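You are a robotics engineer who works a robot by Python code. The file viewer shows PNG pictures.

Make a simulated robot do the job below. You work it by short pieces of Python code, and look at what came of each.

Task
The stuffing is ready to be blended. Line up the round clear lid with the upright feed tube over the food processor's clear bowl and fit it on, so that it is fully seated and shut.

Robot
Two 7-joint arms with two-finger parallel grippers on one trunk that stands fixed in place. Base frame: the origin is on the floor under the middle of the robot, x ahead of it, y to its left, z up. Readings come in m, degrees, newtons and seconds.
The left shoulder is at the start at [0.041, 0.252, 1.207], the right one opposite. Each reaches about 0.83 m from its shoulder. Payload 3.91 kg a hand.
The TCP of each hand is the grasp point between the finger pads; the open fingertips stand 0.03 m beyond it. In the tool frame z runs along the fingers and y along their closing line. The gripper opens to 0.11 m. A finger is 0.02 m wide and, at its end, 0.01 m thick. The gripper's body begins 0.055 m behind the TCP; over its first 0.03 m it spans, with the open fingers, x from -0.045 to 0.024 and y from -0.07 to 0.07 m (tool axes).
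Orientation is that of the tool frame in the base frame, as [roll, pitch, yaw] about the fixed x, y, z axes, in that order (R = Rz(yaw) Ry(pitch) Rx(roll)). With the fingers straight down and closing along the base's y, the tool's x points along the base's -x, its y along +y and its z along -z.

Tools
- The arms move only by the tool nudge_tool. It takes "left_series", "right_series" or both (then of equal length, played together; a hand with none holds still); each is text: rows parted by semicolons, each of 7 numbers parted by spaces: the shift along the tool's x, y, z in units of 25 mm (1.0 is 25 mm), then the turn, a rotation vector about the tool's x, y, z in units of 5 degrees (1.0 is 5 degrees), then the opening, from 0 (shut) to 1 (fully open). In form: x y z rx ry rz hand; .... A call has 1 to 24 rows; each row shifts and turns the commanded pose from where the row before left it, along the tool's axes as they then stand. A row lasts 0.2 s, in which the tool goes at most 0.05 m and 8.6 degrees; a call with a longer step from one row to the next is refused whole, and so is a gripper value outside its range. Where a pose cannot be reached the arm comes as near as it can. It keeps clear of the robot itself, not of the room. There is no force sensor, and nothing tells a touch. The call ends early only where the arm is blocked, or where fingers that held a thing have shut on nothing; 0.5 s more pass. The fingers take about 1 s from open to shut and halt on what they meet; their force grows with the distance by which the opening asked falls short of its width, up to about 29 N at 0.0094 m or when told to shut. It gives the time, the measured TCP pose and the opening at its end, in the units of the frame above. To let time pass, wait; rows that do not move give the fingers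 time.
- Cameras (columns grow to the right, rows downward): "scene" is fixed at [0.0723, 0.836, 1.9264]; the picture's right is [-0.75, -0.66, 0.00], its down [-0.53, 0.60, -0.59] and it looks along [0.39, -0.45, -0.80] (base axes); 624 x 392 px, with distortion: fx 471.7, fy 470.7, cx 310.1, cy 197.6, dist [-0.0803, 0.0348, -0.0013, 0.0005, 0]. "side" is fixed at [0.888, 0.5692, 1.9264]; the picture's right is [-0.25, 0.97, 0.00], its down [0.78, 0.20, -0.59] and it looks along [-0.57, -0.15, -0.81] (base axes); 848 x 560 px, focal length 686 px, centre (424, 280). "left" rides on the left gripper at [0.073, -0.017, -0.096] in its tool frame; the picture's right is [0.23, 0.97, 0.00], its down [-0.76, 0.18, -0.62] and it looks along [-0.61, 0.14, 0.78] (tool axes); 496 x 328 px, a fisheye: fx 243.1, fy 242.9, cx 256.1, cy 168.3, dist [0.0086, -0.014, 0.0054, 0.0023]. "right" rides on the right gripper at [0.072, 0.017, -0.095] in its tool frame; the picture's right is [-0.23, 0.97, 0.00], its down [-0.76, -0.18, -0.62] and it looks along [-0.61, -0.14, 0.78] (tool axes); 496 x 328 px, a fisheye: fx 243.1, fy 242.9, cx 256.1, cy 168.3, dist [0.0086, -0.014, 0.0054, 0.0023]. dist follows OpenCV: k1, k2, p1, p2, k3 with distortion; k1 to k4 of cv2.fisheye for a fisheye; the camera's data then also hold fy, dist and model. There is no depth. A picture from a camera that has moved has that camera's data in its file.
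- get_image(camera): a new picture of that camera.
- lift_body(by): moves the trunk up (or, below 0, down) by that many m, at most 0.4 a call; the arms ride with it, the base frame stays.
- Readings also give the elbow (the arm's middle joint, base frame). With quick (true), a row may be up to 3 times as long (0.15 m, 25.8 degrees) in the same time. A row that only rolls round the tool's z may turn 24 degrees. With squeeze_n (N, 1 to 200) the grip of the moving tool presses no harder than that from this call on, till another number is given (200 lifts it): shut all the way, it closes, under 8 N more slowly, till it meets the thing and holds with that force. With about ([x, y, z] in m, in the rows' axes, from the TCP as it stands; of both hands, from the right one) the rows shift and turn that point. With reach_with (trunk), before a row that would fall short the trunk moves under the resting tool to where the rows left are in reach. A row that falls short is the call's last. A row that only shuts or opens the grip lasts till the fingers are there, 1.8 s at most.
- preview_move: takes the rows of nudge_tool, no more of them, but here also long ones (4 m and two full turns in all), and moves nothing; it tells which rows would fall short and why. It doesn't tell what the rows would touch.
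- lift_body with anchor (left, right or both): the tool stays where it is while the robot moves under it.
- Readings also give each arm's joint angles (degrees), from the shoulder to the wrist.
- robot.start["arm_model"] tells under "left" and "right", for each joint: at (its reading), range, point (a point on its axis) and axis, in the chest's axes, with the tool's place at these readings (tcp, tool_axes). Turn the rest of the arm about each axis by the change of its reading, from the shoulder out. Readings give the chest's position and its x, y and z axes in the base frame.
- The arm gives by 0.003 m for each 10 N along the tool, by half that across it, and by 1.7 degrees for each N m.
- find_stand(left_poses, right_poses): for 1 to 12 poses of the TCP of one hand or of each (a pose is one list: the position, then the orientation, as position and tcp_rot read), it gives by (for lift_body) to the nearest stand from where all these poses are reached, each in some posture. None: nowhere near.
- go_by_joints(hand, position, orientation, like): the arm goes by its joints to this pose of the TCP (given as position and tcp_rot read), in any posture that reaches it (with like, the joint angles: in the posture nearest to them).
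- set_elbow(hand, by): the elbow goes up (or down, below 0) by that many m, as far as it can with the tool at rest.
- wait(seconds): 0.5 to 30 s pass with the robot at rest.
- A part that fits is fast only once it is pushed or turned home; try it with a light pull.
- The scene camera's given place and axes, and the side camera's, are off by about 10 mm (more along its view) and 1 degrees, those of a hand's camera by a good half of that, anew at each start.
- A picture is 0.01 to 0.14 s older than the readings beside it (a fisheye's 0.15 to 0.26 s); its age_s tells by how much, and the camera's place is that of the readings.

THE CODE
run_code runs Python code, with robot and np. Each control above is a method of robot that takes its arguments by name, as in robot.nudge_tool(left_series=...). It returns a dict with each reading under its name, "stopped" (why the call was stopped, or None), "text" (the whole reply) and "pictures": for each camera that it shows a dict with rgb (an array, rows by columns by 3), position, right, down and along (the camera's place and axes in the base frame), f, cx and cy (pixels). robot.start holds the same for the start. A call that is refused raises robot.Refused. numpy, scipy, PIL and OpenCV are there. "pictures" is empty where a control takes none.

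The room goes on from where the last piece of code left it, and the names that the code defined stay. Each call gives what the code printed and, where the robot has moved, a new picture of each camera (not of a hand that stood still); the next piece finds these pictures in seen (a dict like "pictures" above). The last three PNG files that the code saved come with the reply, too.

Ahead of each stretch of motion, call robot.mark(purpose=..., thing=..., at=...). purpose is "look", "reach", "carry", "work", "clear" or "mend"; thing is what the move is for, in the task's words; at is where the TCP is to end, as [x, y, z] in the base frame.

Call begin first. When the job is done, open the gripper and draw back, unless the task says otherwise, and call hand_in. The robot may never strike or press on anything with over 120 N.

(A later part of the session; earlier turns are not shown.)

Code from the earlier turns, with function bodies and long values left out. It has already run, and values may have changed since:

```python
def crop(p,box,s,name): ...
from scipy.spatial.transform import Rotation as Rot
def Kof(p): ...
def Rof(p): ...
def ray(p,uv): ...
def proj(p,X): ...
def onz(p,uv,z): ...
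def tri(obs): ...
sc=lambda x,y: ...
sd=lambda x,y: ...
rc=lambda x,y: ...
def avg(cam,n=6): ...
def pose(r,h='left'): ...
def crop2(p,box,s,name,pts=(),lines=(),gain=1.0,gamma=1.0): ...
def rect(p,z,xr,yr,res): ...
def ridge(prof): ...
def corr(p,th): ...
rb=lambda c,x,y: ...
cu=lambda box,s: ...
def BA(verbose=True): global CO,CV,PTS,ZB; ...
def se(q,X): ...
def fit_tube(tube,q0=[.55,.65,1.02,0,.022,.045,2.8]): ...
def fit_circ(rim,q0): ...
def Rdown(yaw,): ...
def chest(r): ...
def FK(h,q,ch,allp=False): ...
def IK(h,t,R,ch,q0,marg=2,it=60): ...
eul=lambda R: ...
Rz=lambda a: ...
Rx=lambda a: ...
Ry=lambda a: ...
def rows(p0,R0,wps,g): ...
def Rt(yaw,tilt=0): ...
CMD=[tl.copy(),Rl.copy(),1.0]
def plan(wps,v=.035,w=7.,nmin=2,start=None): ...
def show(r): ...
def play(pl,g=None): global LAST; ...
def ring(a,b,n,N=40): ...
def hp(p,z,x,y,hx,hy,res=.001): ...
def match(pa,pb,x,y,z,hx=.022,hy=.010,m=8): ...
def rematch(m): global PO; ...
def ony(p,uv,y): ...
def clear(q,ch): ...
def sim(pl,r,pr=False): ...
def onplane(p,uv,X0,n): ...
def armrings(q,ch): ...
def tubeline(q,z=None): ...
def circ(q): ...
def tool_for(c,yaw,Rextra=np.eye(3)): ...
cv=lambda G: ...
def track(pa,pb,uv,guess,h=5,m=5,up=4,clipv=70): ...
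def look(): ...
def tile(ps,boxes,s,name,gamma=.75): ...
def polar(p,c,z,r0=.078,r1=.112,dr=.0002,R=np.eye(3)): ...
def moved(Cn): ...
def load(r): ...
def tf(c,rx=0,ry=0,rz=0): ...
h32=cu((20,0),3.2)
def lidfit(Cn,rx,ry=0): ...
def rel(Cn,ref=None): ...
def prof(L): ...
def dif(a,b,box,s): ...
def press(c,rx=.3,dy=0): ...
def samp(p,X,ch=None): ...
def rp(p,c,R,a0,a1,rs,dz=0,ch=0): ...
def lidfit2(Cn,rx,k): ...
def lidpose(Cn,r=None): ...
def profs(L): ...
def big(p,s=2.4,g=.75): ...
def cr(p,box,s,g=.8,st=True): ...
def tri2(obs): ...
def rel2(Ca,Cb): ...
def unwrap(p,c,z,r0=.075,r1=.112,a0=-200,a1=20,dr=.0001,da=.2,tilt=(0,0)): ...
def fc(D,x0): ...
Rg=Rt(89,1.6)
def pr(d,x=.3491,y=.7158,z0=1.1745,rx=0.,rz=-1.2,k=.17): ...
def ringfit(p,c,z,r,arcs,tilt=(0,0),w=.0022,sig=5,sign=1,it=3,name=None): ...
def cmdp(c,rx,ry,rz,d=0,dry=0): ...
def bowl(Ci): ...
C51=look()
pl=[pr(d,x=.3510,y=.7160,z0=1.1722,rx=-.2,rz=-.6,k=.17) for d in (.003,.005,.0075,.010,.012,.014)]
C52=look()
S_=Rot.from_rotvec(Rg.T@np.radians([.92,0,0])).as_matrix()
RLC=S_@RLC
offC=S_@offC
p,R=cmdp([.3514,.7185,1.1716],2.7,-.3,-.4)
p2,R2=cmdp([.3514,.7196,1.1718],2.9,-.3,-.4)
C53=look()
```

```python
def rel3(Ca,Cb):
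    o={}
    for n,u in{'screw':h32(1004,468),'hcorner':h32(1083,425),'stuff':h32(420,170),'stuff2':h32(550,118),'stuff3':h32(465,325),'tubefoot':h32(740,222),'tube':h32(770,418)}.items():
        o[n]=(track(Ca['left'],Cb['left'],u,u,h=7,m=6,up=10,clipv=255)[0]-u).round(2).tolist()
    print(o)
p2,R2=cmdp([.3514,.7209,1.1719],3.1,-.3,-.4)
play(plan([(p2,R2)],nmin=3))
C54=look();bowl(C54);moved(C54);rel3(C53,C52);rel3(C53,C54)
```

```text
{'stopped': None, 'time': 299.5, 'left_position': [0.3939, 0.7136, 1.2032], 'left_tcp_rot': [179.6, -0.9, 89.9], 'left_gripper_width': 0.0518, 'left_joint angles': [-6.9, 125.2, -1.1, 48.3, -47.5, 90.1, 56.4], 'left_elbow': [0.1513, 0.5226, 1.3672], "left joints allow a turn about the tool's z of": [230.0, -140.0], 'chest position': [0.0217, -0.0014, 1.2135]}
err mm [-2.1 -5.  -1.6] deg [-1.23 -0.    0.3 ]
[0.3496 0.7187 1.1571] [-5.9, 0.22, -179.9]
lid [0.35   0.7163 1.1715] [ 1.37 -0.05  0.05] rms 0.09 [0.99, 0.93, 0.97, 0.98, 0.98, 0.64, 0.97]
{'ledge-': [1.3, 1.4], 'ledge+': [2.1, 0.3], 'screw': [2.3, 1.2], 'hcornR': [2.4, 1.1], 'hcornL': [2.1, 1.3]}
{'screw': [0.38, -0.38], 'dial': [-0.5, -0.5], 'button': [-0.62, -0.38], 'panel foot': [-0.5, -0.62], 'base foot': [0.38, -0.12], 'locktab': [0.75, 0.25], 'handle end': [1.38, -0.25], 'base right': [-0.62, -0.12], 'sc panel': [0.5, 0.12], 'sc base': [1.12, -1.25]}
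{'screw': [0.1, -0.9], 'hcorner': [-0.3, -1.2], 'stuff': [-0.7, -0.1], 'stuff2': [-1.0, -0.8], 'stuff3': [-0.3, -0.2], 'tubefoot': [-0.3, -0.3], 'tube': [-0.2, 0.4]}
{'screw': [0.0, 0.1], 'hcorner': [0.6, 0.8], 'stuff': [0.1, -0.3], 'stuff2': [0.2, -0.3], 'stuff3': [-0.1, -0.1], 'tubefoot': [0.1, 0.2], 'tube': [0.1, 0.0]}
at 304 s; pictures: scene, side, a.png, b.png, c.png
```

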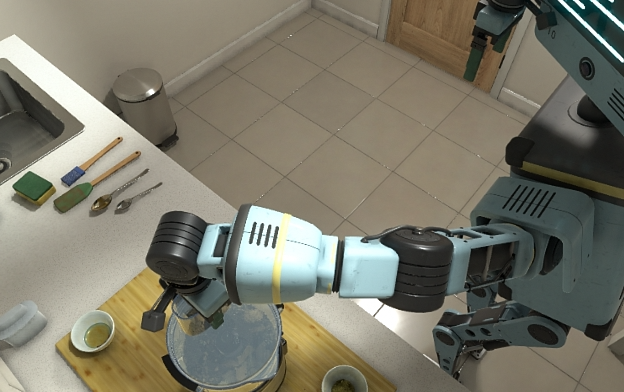

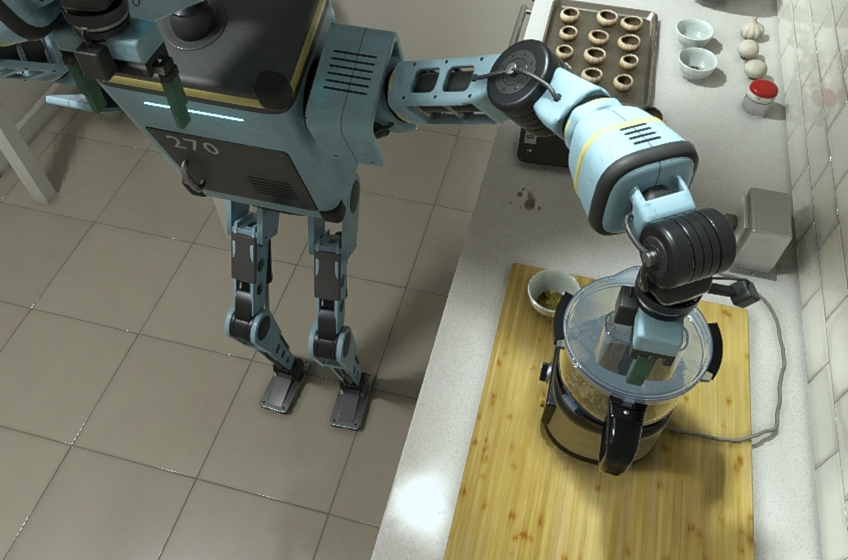

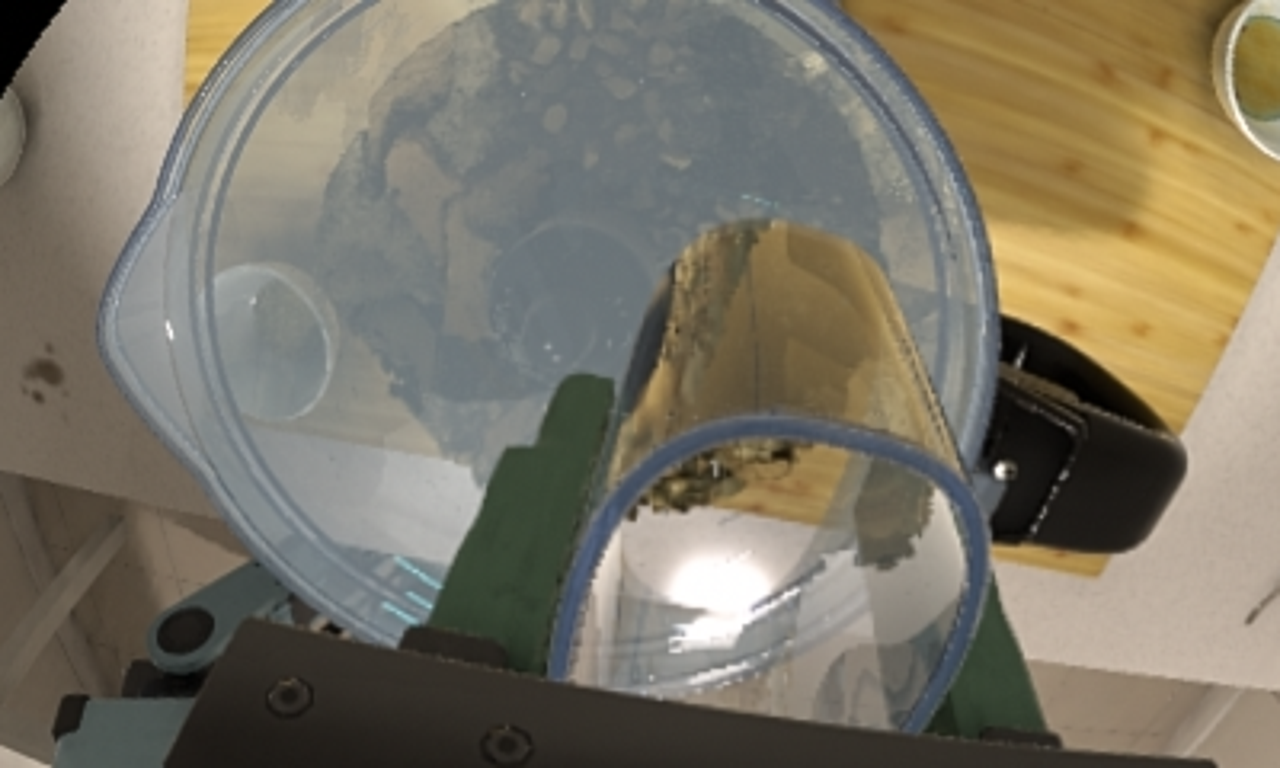

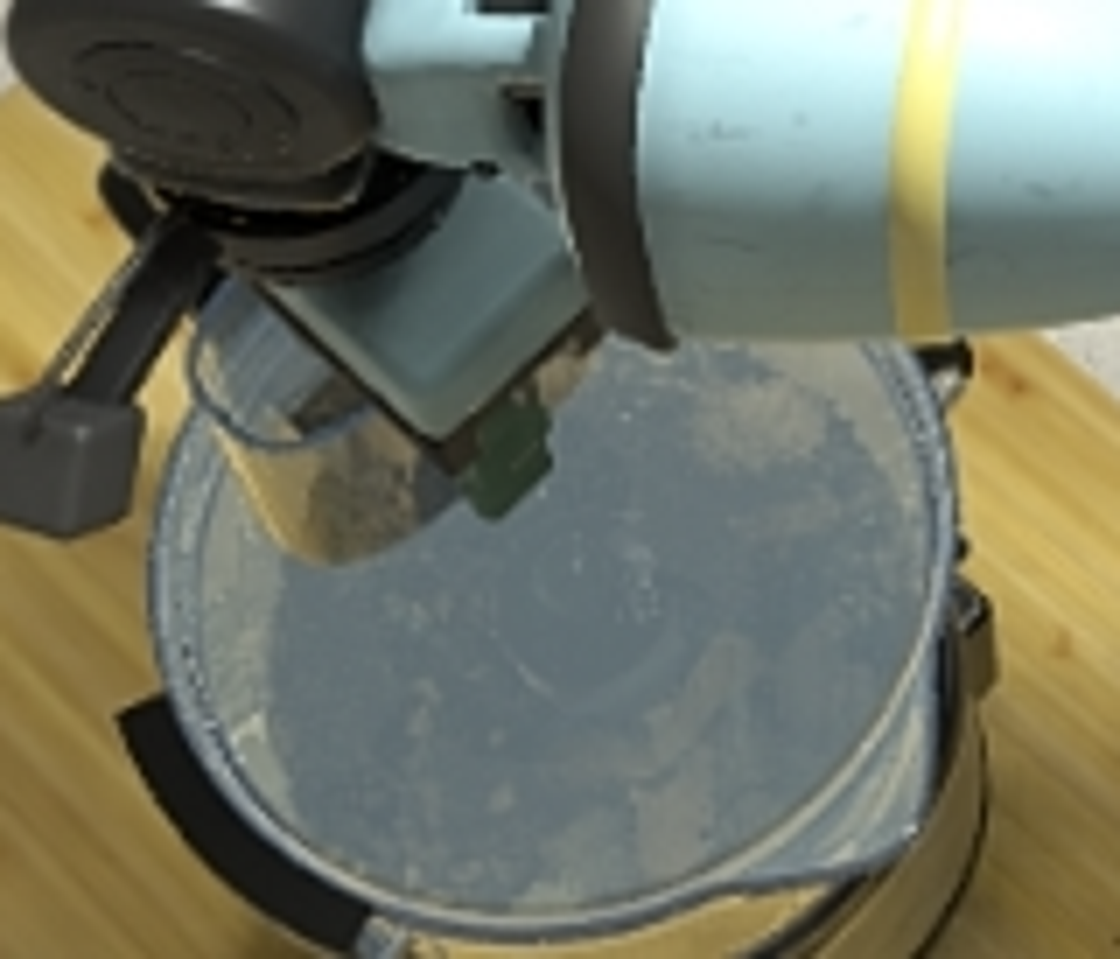

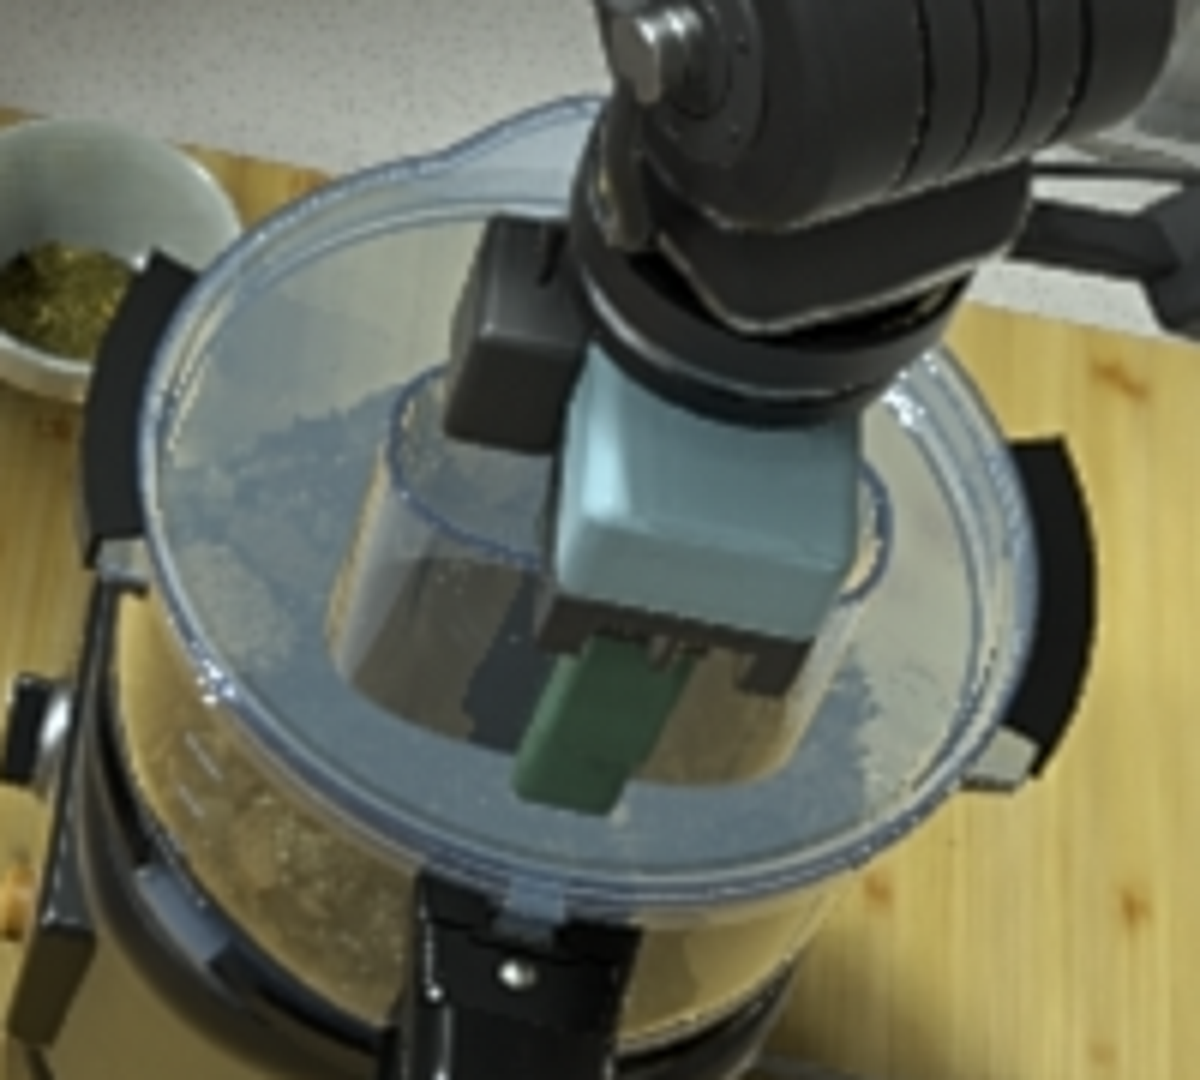

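```python
pl=[cmdp([.3514,.7200,1.1716],2.6,-.3,-.3),cmdp([.3514,.7190,1.1710],2.0,-.4,-.3),cmdp([.3512,.7182,1.1703],1.5,-.5,-.3),cmdp([.3510,.7178,1.1700],1.4,-.5,-.3)]
robot.mark(purpose="work",thing="round clear lid",at=[.394,.715,1.203])
play(pl)
C55=look();bowl(C55);rel3(C53,C55)
```

```text
{'stopped': None, 'time': 305.1, 'left_position': [0.3942, 0.7139, 1.2033], 'left_tcp_rot': [179.9, -0.4, 89.9], 'left_gripper_width': 0.0518, 'left_joint angles': [-7.7, 125.2, -0.7, 47.3, -47.1, 90.8, 55.8], 'left_elbow': [0.1514, 0.5235, 1.3649], "left joints allow a turn about the tool's z of": [230.0, -140.0], 'chest position': [0.0219, -0.001, 1.2136]}
err mm [-1.3 -2.7  0.2] deg [-0.03  0.5   0.21]
[0.3496 0.7186 1.1574] [-5.4, -0.08, -179.9]
lid [0.3501 0.7163 1.1723] [ 0.83 -0.03  0.01] rms 0.09 [0.99, 0.94, 0.98, 0.98, 0.98, 0.63, 0.97]
{'ledge-': [1.2, 1.4], 'ledge+': [2.1, 0.3], 'screw': [2.3, 1.2], 'hcornR': [2.3, 1.0], 'hcornL': [2.0, 1.2]}
{'screw': [0.0, 0.1], 'hcorner': [0.8, 0.8], 'stuff': [0.7, -0.4], 'stuff2': [0.4, -0.8], 'stuff3': [0.2, -0.6], 'tubefoot': [0.3, 0.3], 'tube': [0.0, -0.1]}
at 309 s; pictures: scene, side, a.png, b.png, c.png
```

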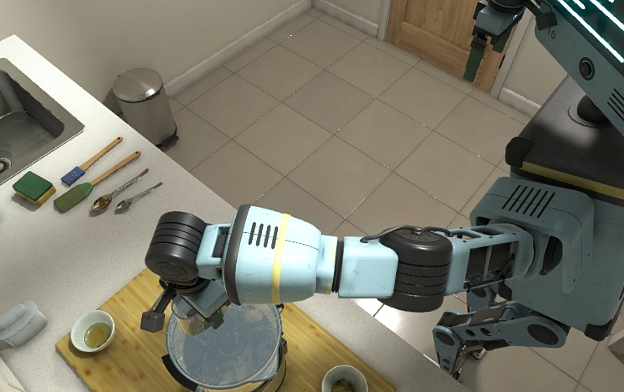

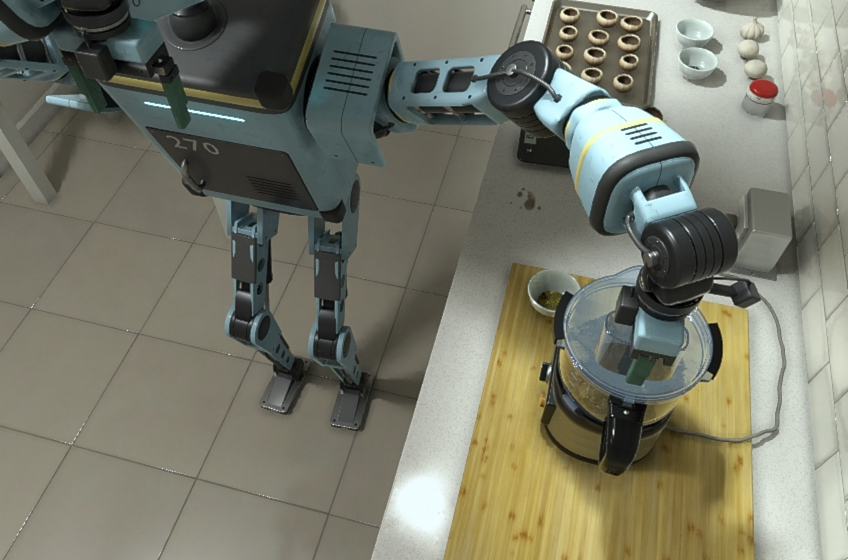

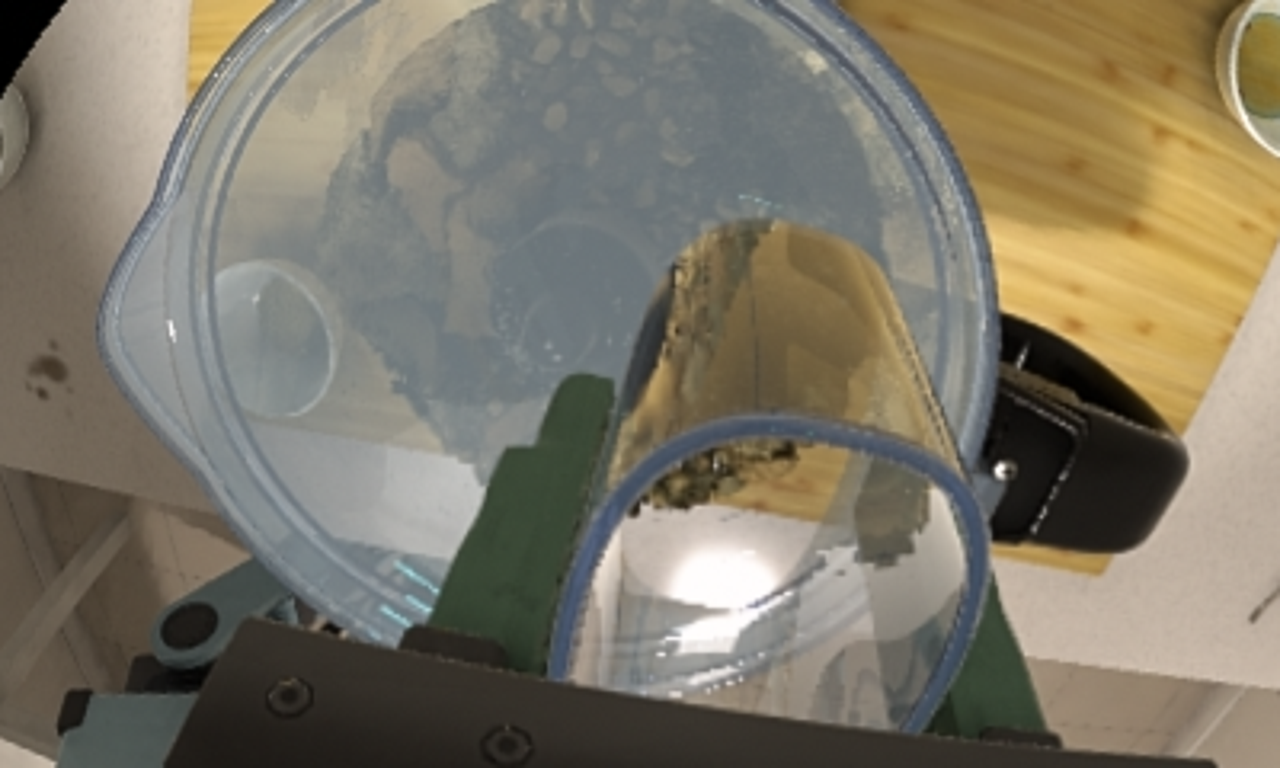

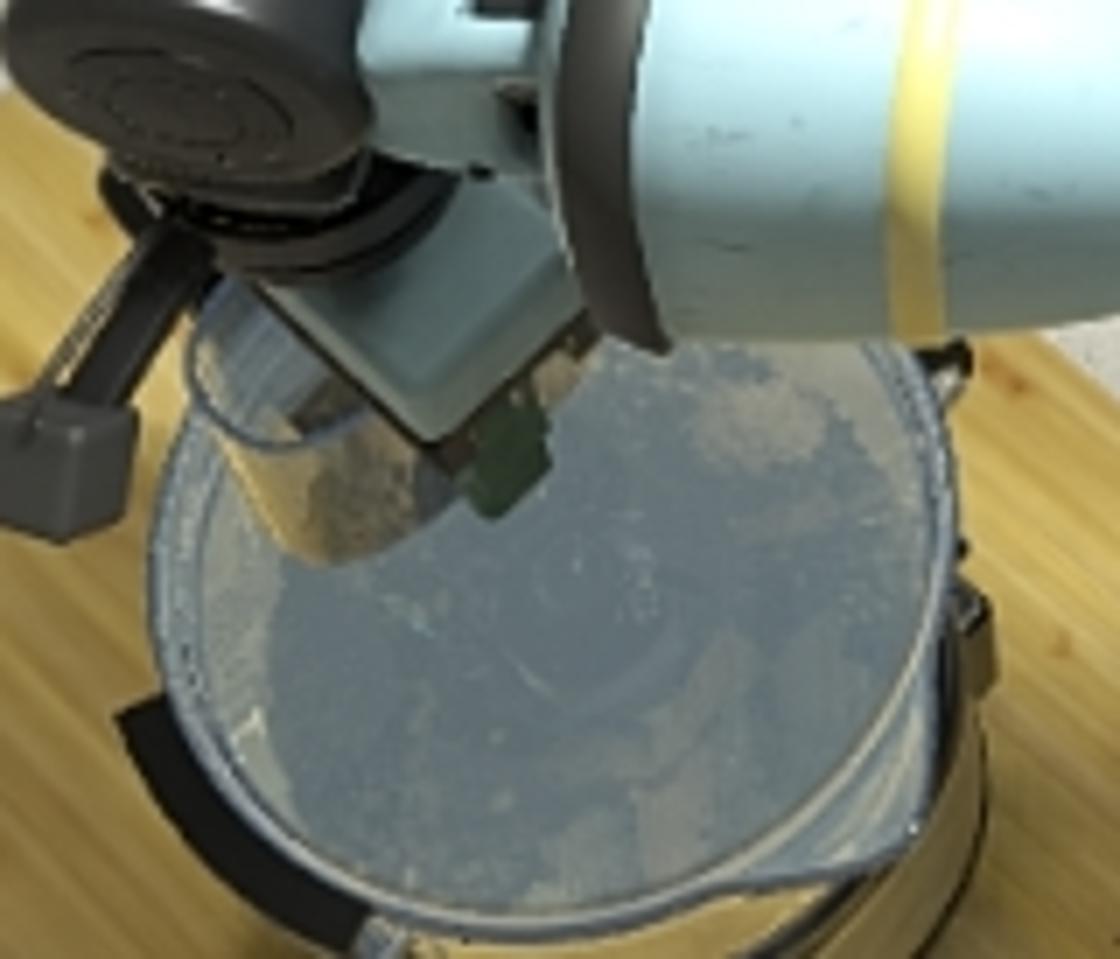

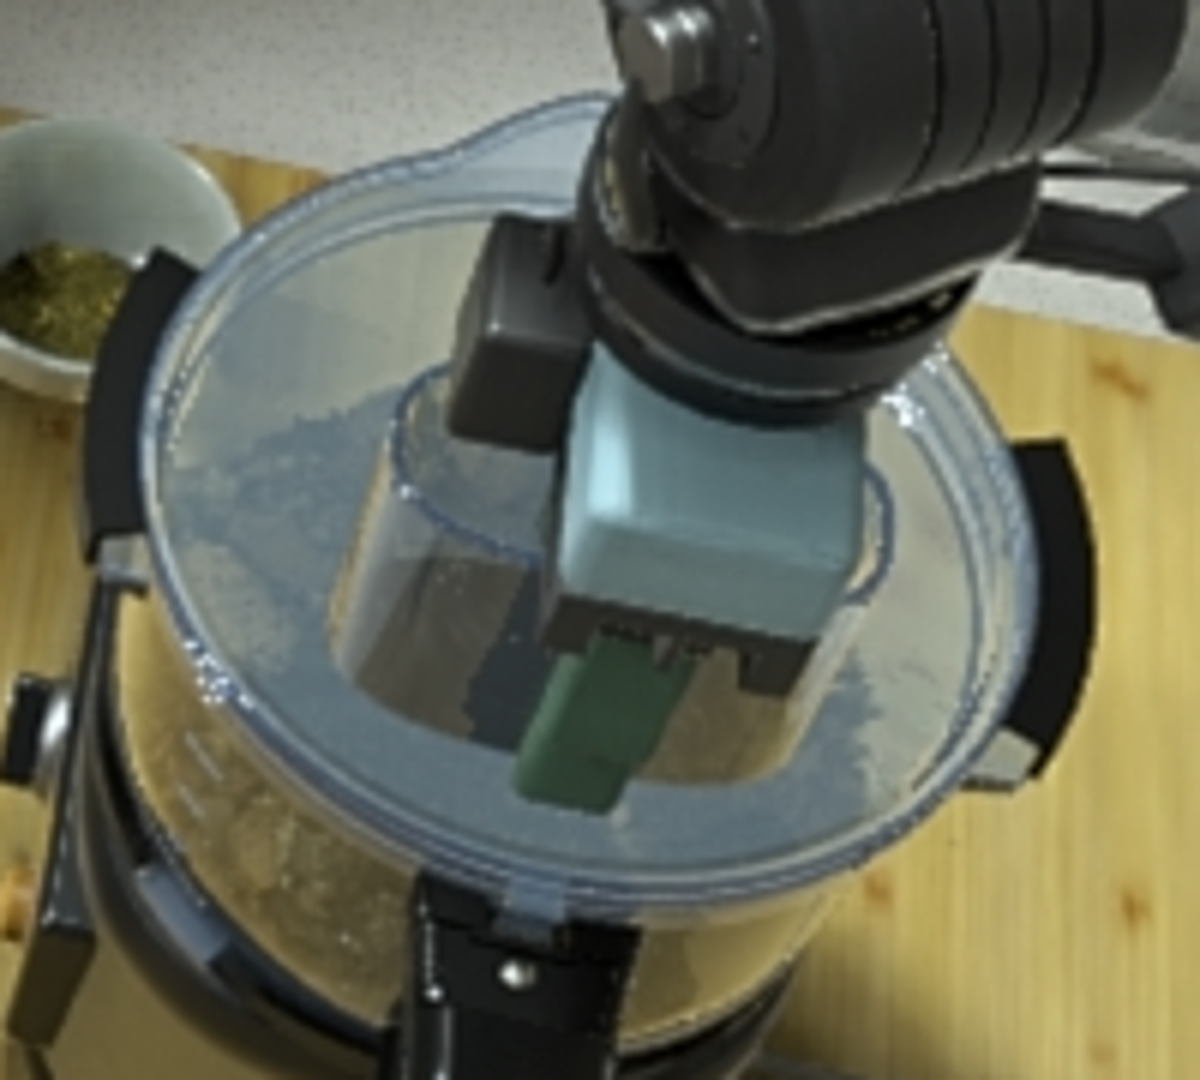

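```python
def tipto(t,R): return np.array(t)-R[:,2]*.0285
Rw=Rt(89.7,-4)
W=[((.395,.722,1.186),-3),((.395,.76,1.196),-9),((.393,.797,1.198),-12),((.372,.802,1.196),-10),((.350,.790,1.190),-6),((.345,.776,1.180),-4)]
wps=[(tipto(t,Rt(89.7,a)),Rt(89.7,a)) for t,a in W]
plw=plan(wps,v=.014)
gsw=[.66 if (p[1]<.786 and p[0]>.385) else 0 for p,_ in plw];k=gsw.index(0);gsw[k]=.3
print([(p.round(3).tolist(),g) for (p,_),g in zip(plw,gsw)])
ext=[(plw[-1][0]+[0,.006,-.03],Rw)]
print(robot.preview_move(left_series=rows(CMD[0],CMD[1],plw+ext,gsw+[0]))['text'])
```

```text
[([0.395, 0.718, 1.209], 0.66), ([0.395, 0.722, 1.216], 0.66), ([0.395, 0.735, 1.221], 0.66), ([0.395, 0.752, 1.224], 0.66), ([0.395, 0.768, 1.225], 0.66), ([0.394, 0.784, 1.226], 0.66), ([0.391, 0.793, 1.226], 0.3), ([0.375, 0.797, 1.224], 0), ([0.36, 0.794, 1.222], 0), ([0.349, 0.786, 1.218], 0), ([0.346, 0.779, 1.212], 0), ([0.345, 0.774, 1.208], 0)]
every row is in reach
at 313 s; pictures: scene, side
```

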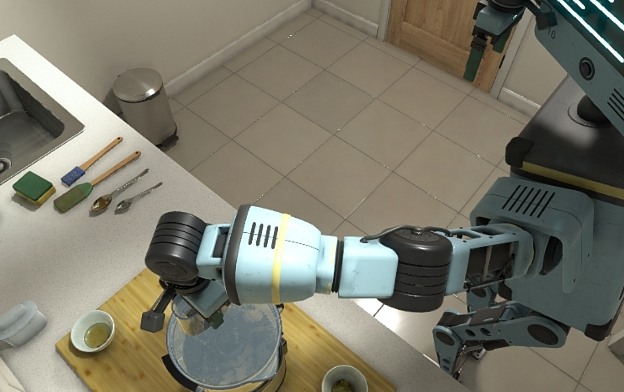

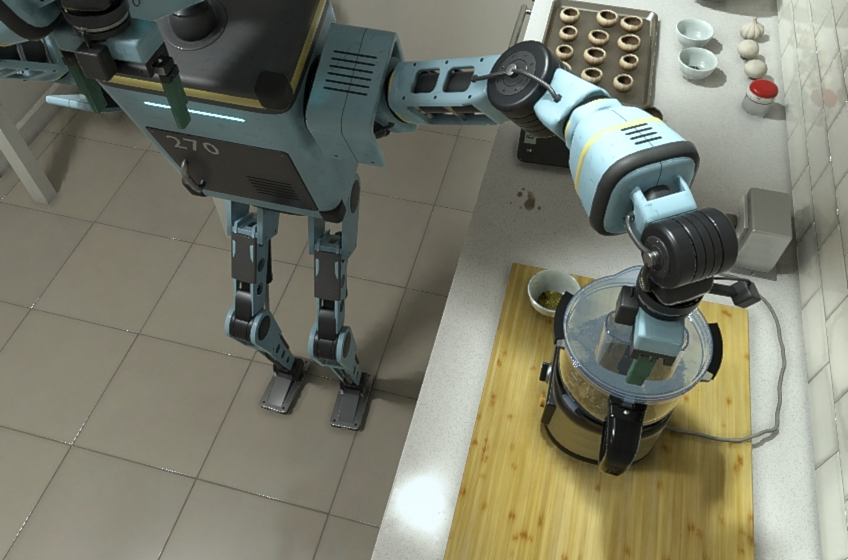

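```python
robot.mark(purpose="reach",thing="round clear lid",at=[float(v) for v in plw[-1][0]])
pl=[(CMD[0],CMD[1])]*2+plw;gs=[.45,.66]+gsw
r=robot.nudge_tool(left_series=rows(CMD[0],CMD[1],pl,gs));LAST=r;CMD[:]=[plw[-1][0],Rw,0];show(r);print(r['stopped'])
C56=look();bowl(C56);moved(C56)
```

```text
{'stopped': None, 'time': 317.6, 'left_position': [0.3426, 0.7736, 1.2067], 'left_tcp_rot': [-179.8, -4.3, 89.8], 'left_gripper_width': 0.0, 'left_joint angles': [-4.2, 121.1, -3.2, 40.5, -53.6, 92.0, 47.4], 'left_elbow': [0.1331, 0.5372, 1.3519], "left joints allow a turn about the tool's z of": [220.0, -130.0], 'chest position': [0.0222, 0.0006, 1.2128]}
None
[0.2978 0.7815 1.1615] [-9.3, -0.37, -179.97]
lid [0.3498 0.7164 1.1722] [ 1.14  0.66 -0.01] rms 0.12 [0.99, 0.94, 0.77, 0.98, 0.98, 0.0, 0.97]
{'ledge-': [1.2, 1.3], 'ledge+': [1.9, 0.3], 'screw': [2.3, 1.2], 'hcornR': [2.5, 1.0], 'hcornL': [2.1, 1.1]}
{'screw': [0.5, -0.25], 'dial': [-0.38, -0.62], 'button': [-0.62, -0.38], 'panel foot': [-0.5, -0.62], 'base foot': [-1.0, -0.88], 'locktab': [0.75, 0.25], 'handle end': [1.5, -0.12], 'base right': [-0.5, 0.12], 'sc panel': [1.0, 4.0], 'sc base': [0.12, 0.88]}
at 318 s; pictures: scene, left, side, a.png, b.png, c.png
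```

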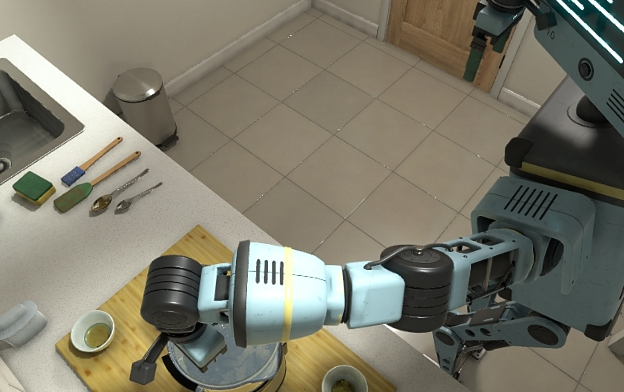

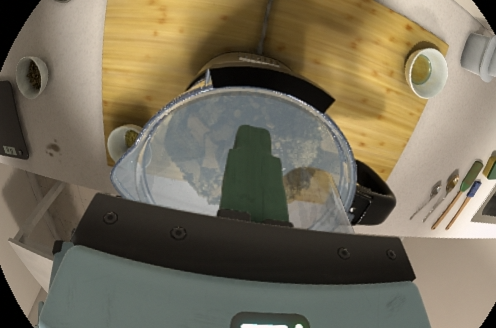

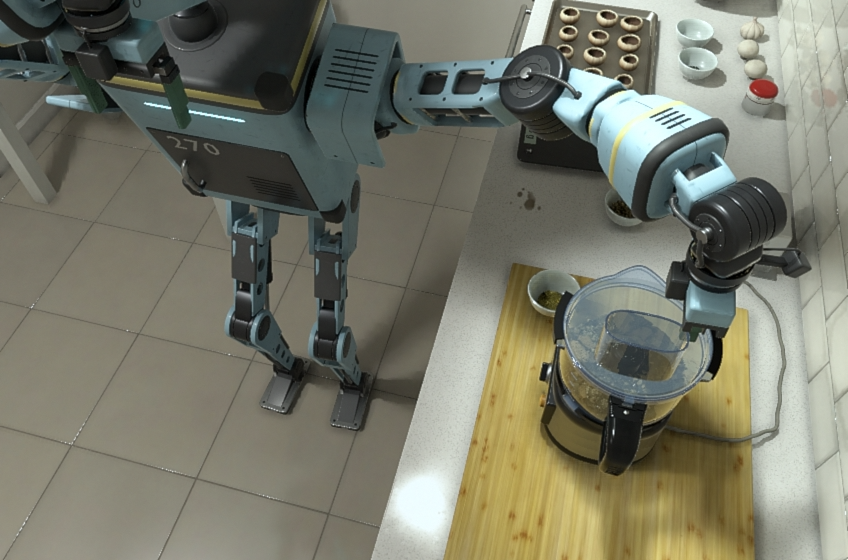

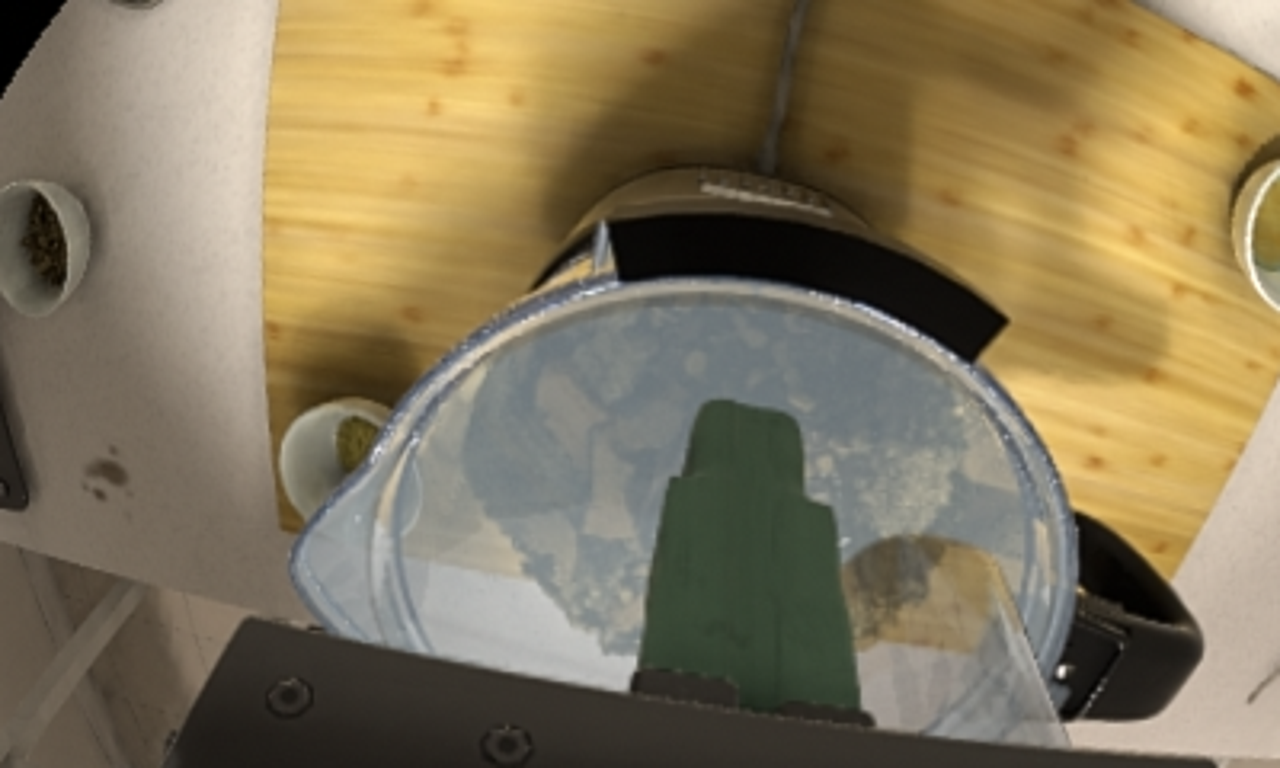

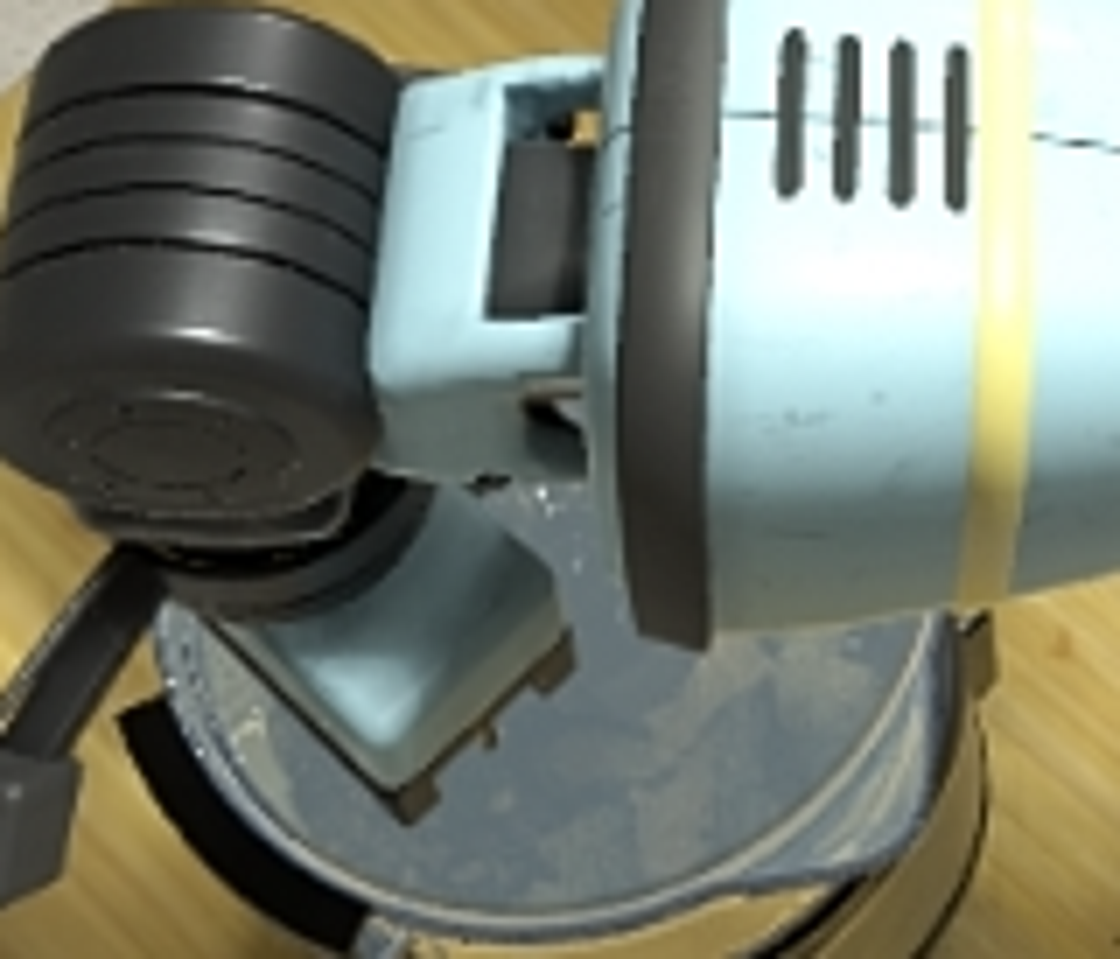

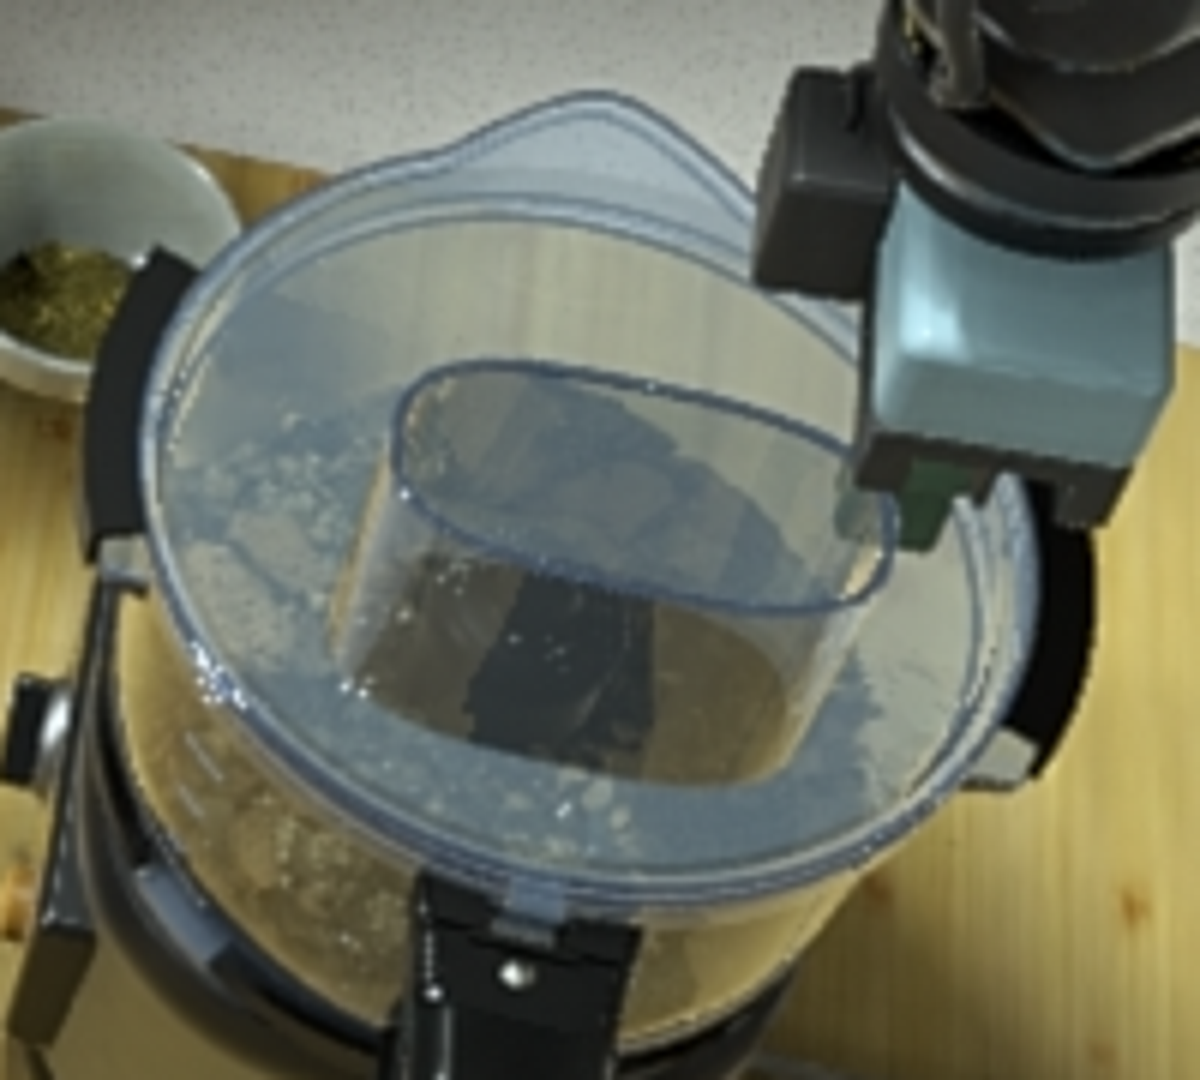

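```python
def fp(d,x=.346,y=.780,z0=1.2035,ry=0): return (np.array([x+.08*d,y+.26*d,z0-d]),Ry(ry)@Rw)
robot.mark(purpose="work",thing="round clear lid",at=[.345,.779,1.198])
play([(np.array([.3455,.777,1.2075]),Rw),(np.array([.346,.7795,1.206]),Rw)]+[fp(d) for d in (0,.003,.006,.009,.012)])
C57=look();bowl(C57);moved(C57)
```

```text
{'stopped': None, 'time': 320.0, 'left_position': [0.3455, 0.7803, 1.2032], 'left_tcp_rot': [179.9, -4.2, 89.8], 'left_gripper_width': 0.0, 'left_joint angles': [-8.7, 120.8, -1.2, 36.3, -52.0, 92.0, 45.0], 'left_elbow': [0.1493, 0.5378, 1.3451], "left joints allow a turn about the tool's z of": [220.0, -130.0], 'chest position': [0.0207, -0.0024, 1.2133]}
err mm [-1.5 -2.8 11.7] deg [ 0.2  -0.1   0.09]
[0.3009 0.7881 1.1577] [-9.2, -0.07, -180.0]
lid [0.3497 0.7165 1.1716] [ 1.48  0.65 -0.16] rms 0.13 [0.99, 0.94, 0.76, 0.96, 0.98, 0.0, 0.97]
{'ledge-': [1.4, 1.4], 'ledge+': [1.9, 0.4], 'screw': [2.3, 1.2], 'hcornR': [2.7, 1.0], 'hcornL': [2.1, 1.0]}
{'screw': [0.5, -0.25], 'dial': [-0.38, -0.62], 'button': [-0.62, -0.38], 'panel foot': [-0.5, -0.5], 'base foot': [-1.0, -0.88], 'locktab': [0.88, 0.38], 'handle end': [1.5, -0.12], 'base right': [-0.5, 0.25], 'sc panel': [1.12, 4.0], 'sc base': [0.12, 0.88]}
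at 324 s; pictures: scene, left, side, a.png, b.png, c.png
```

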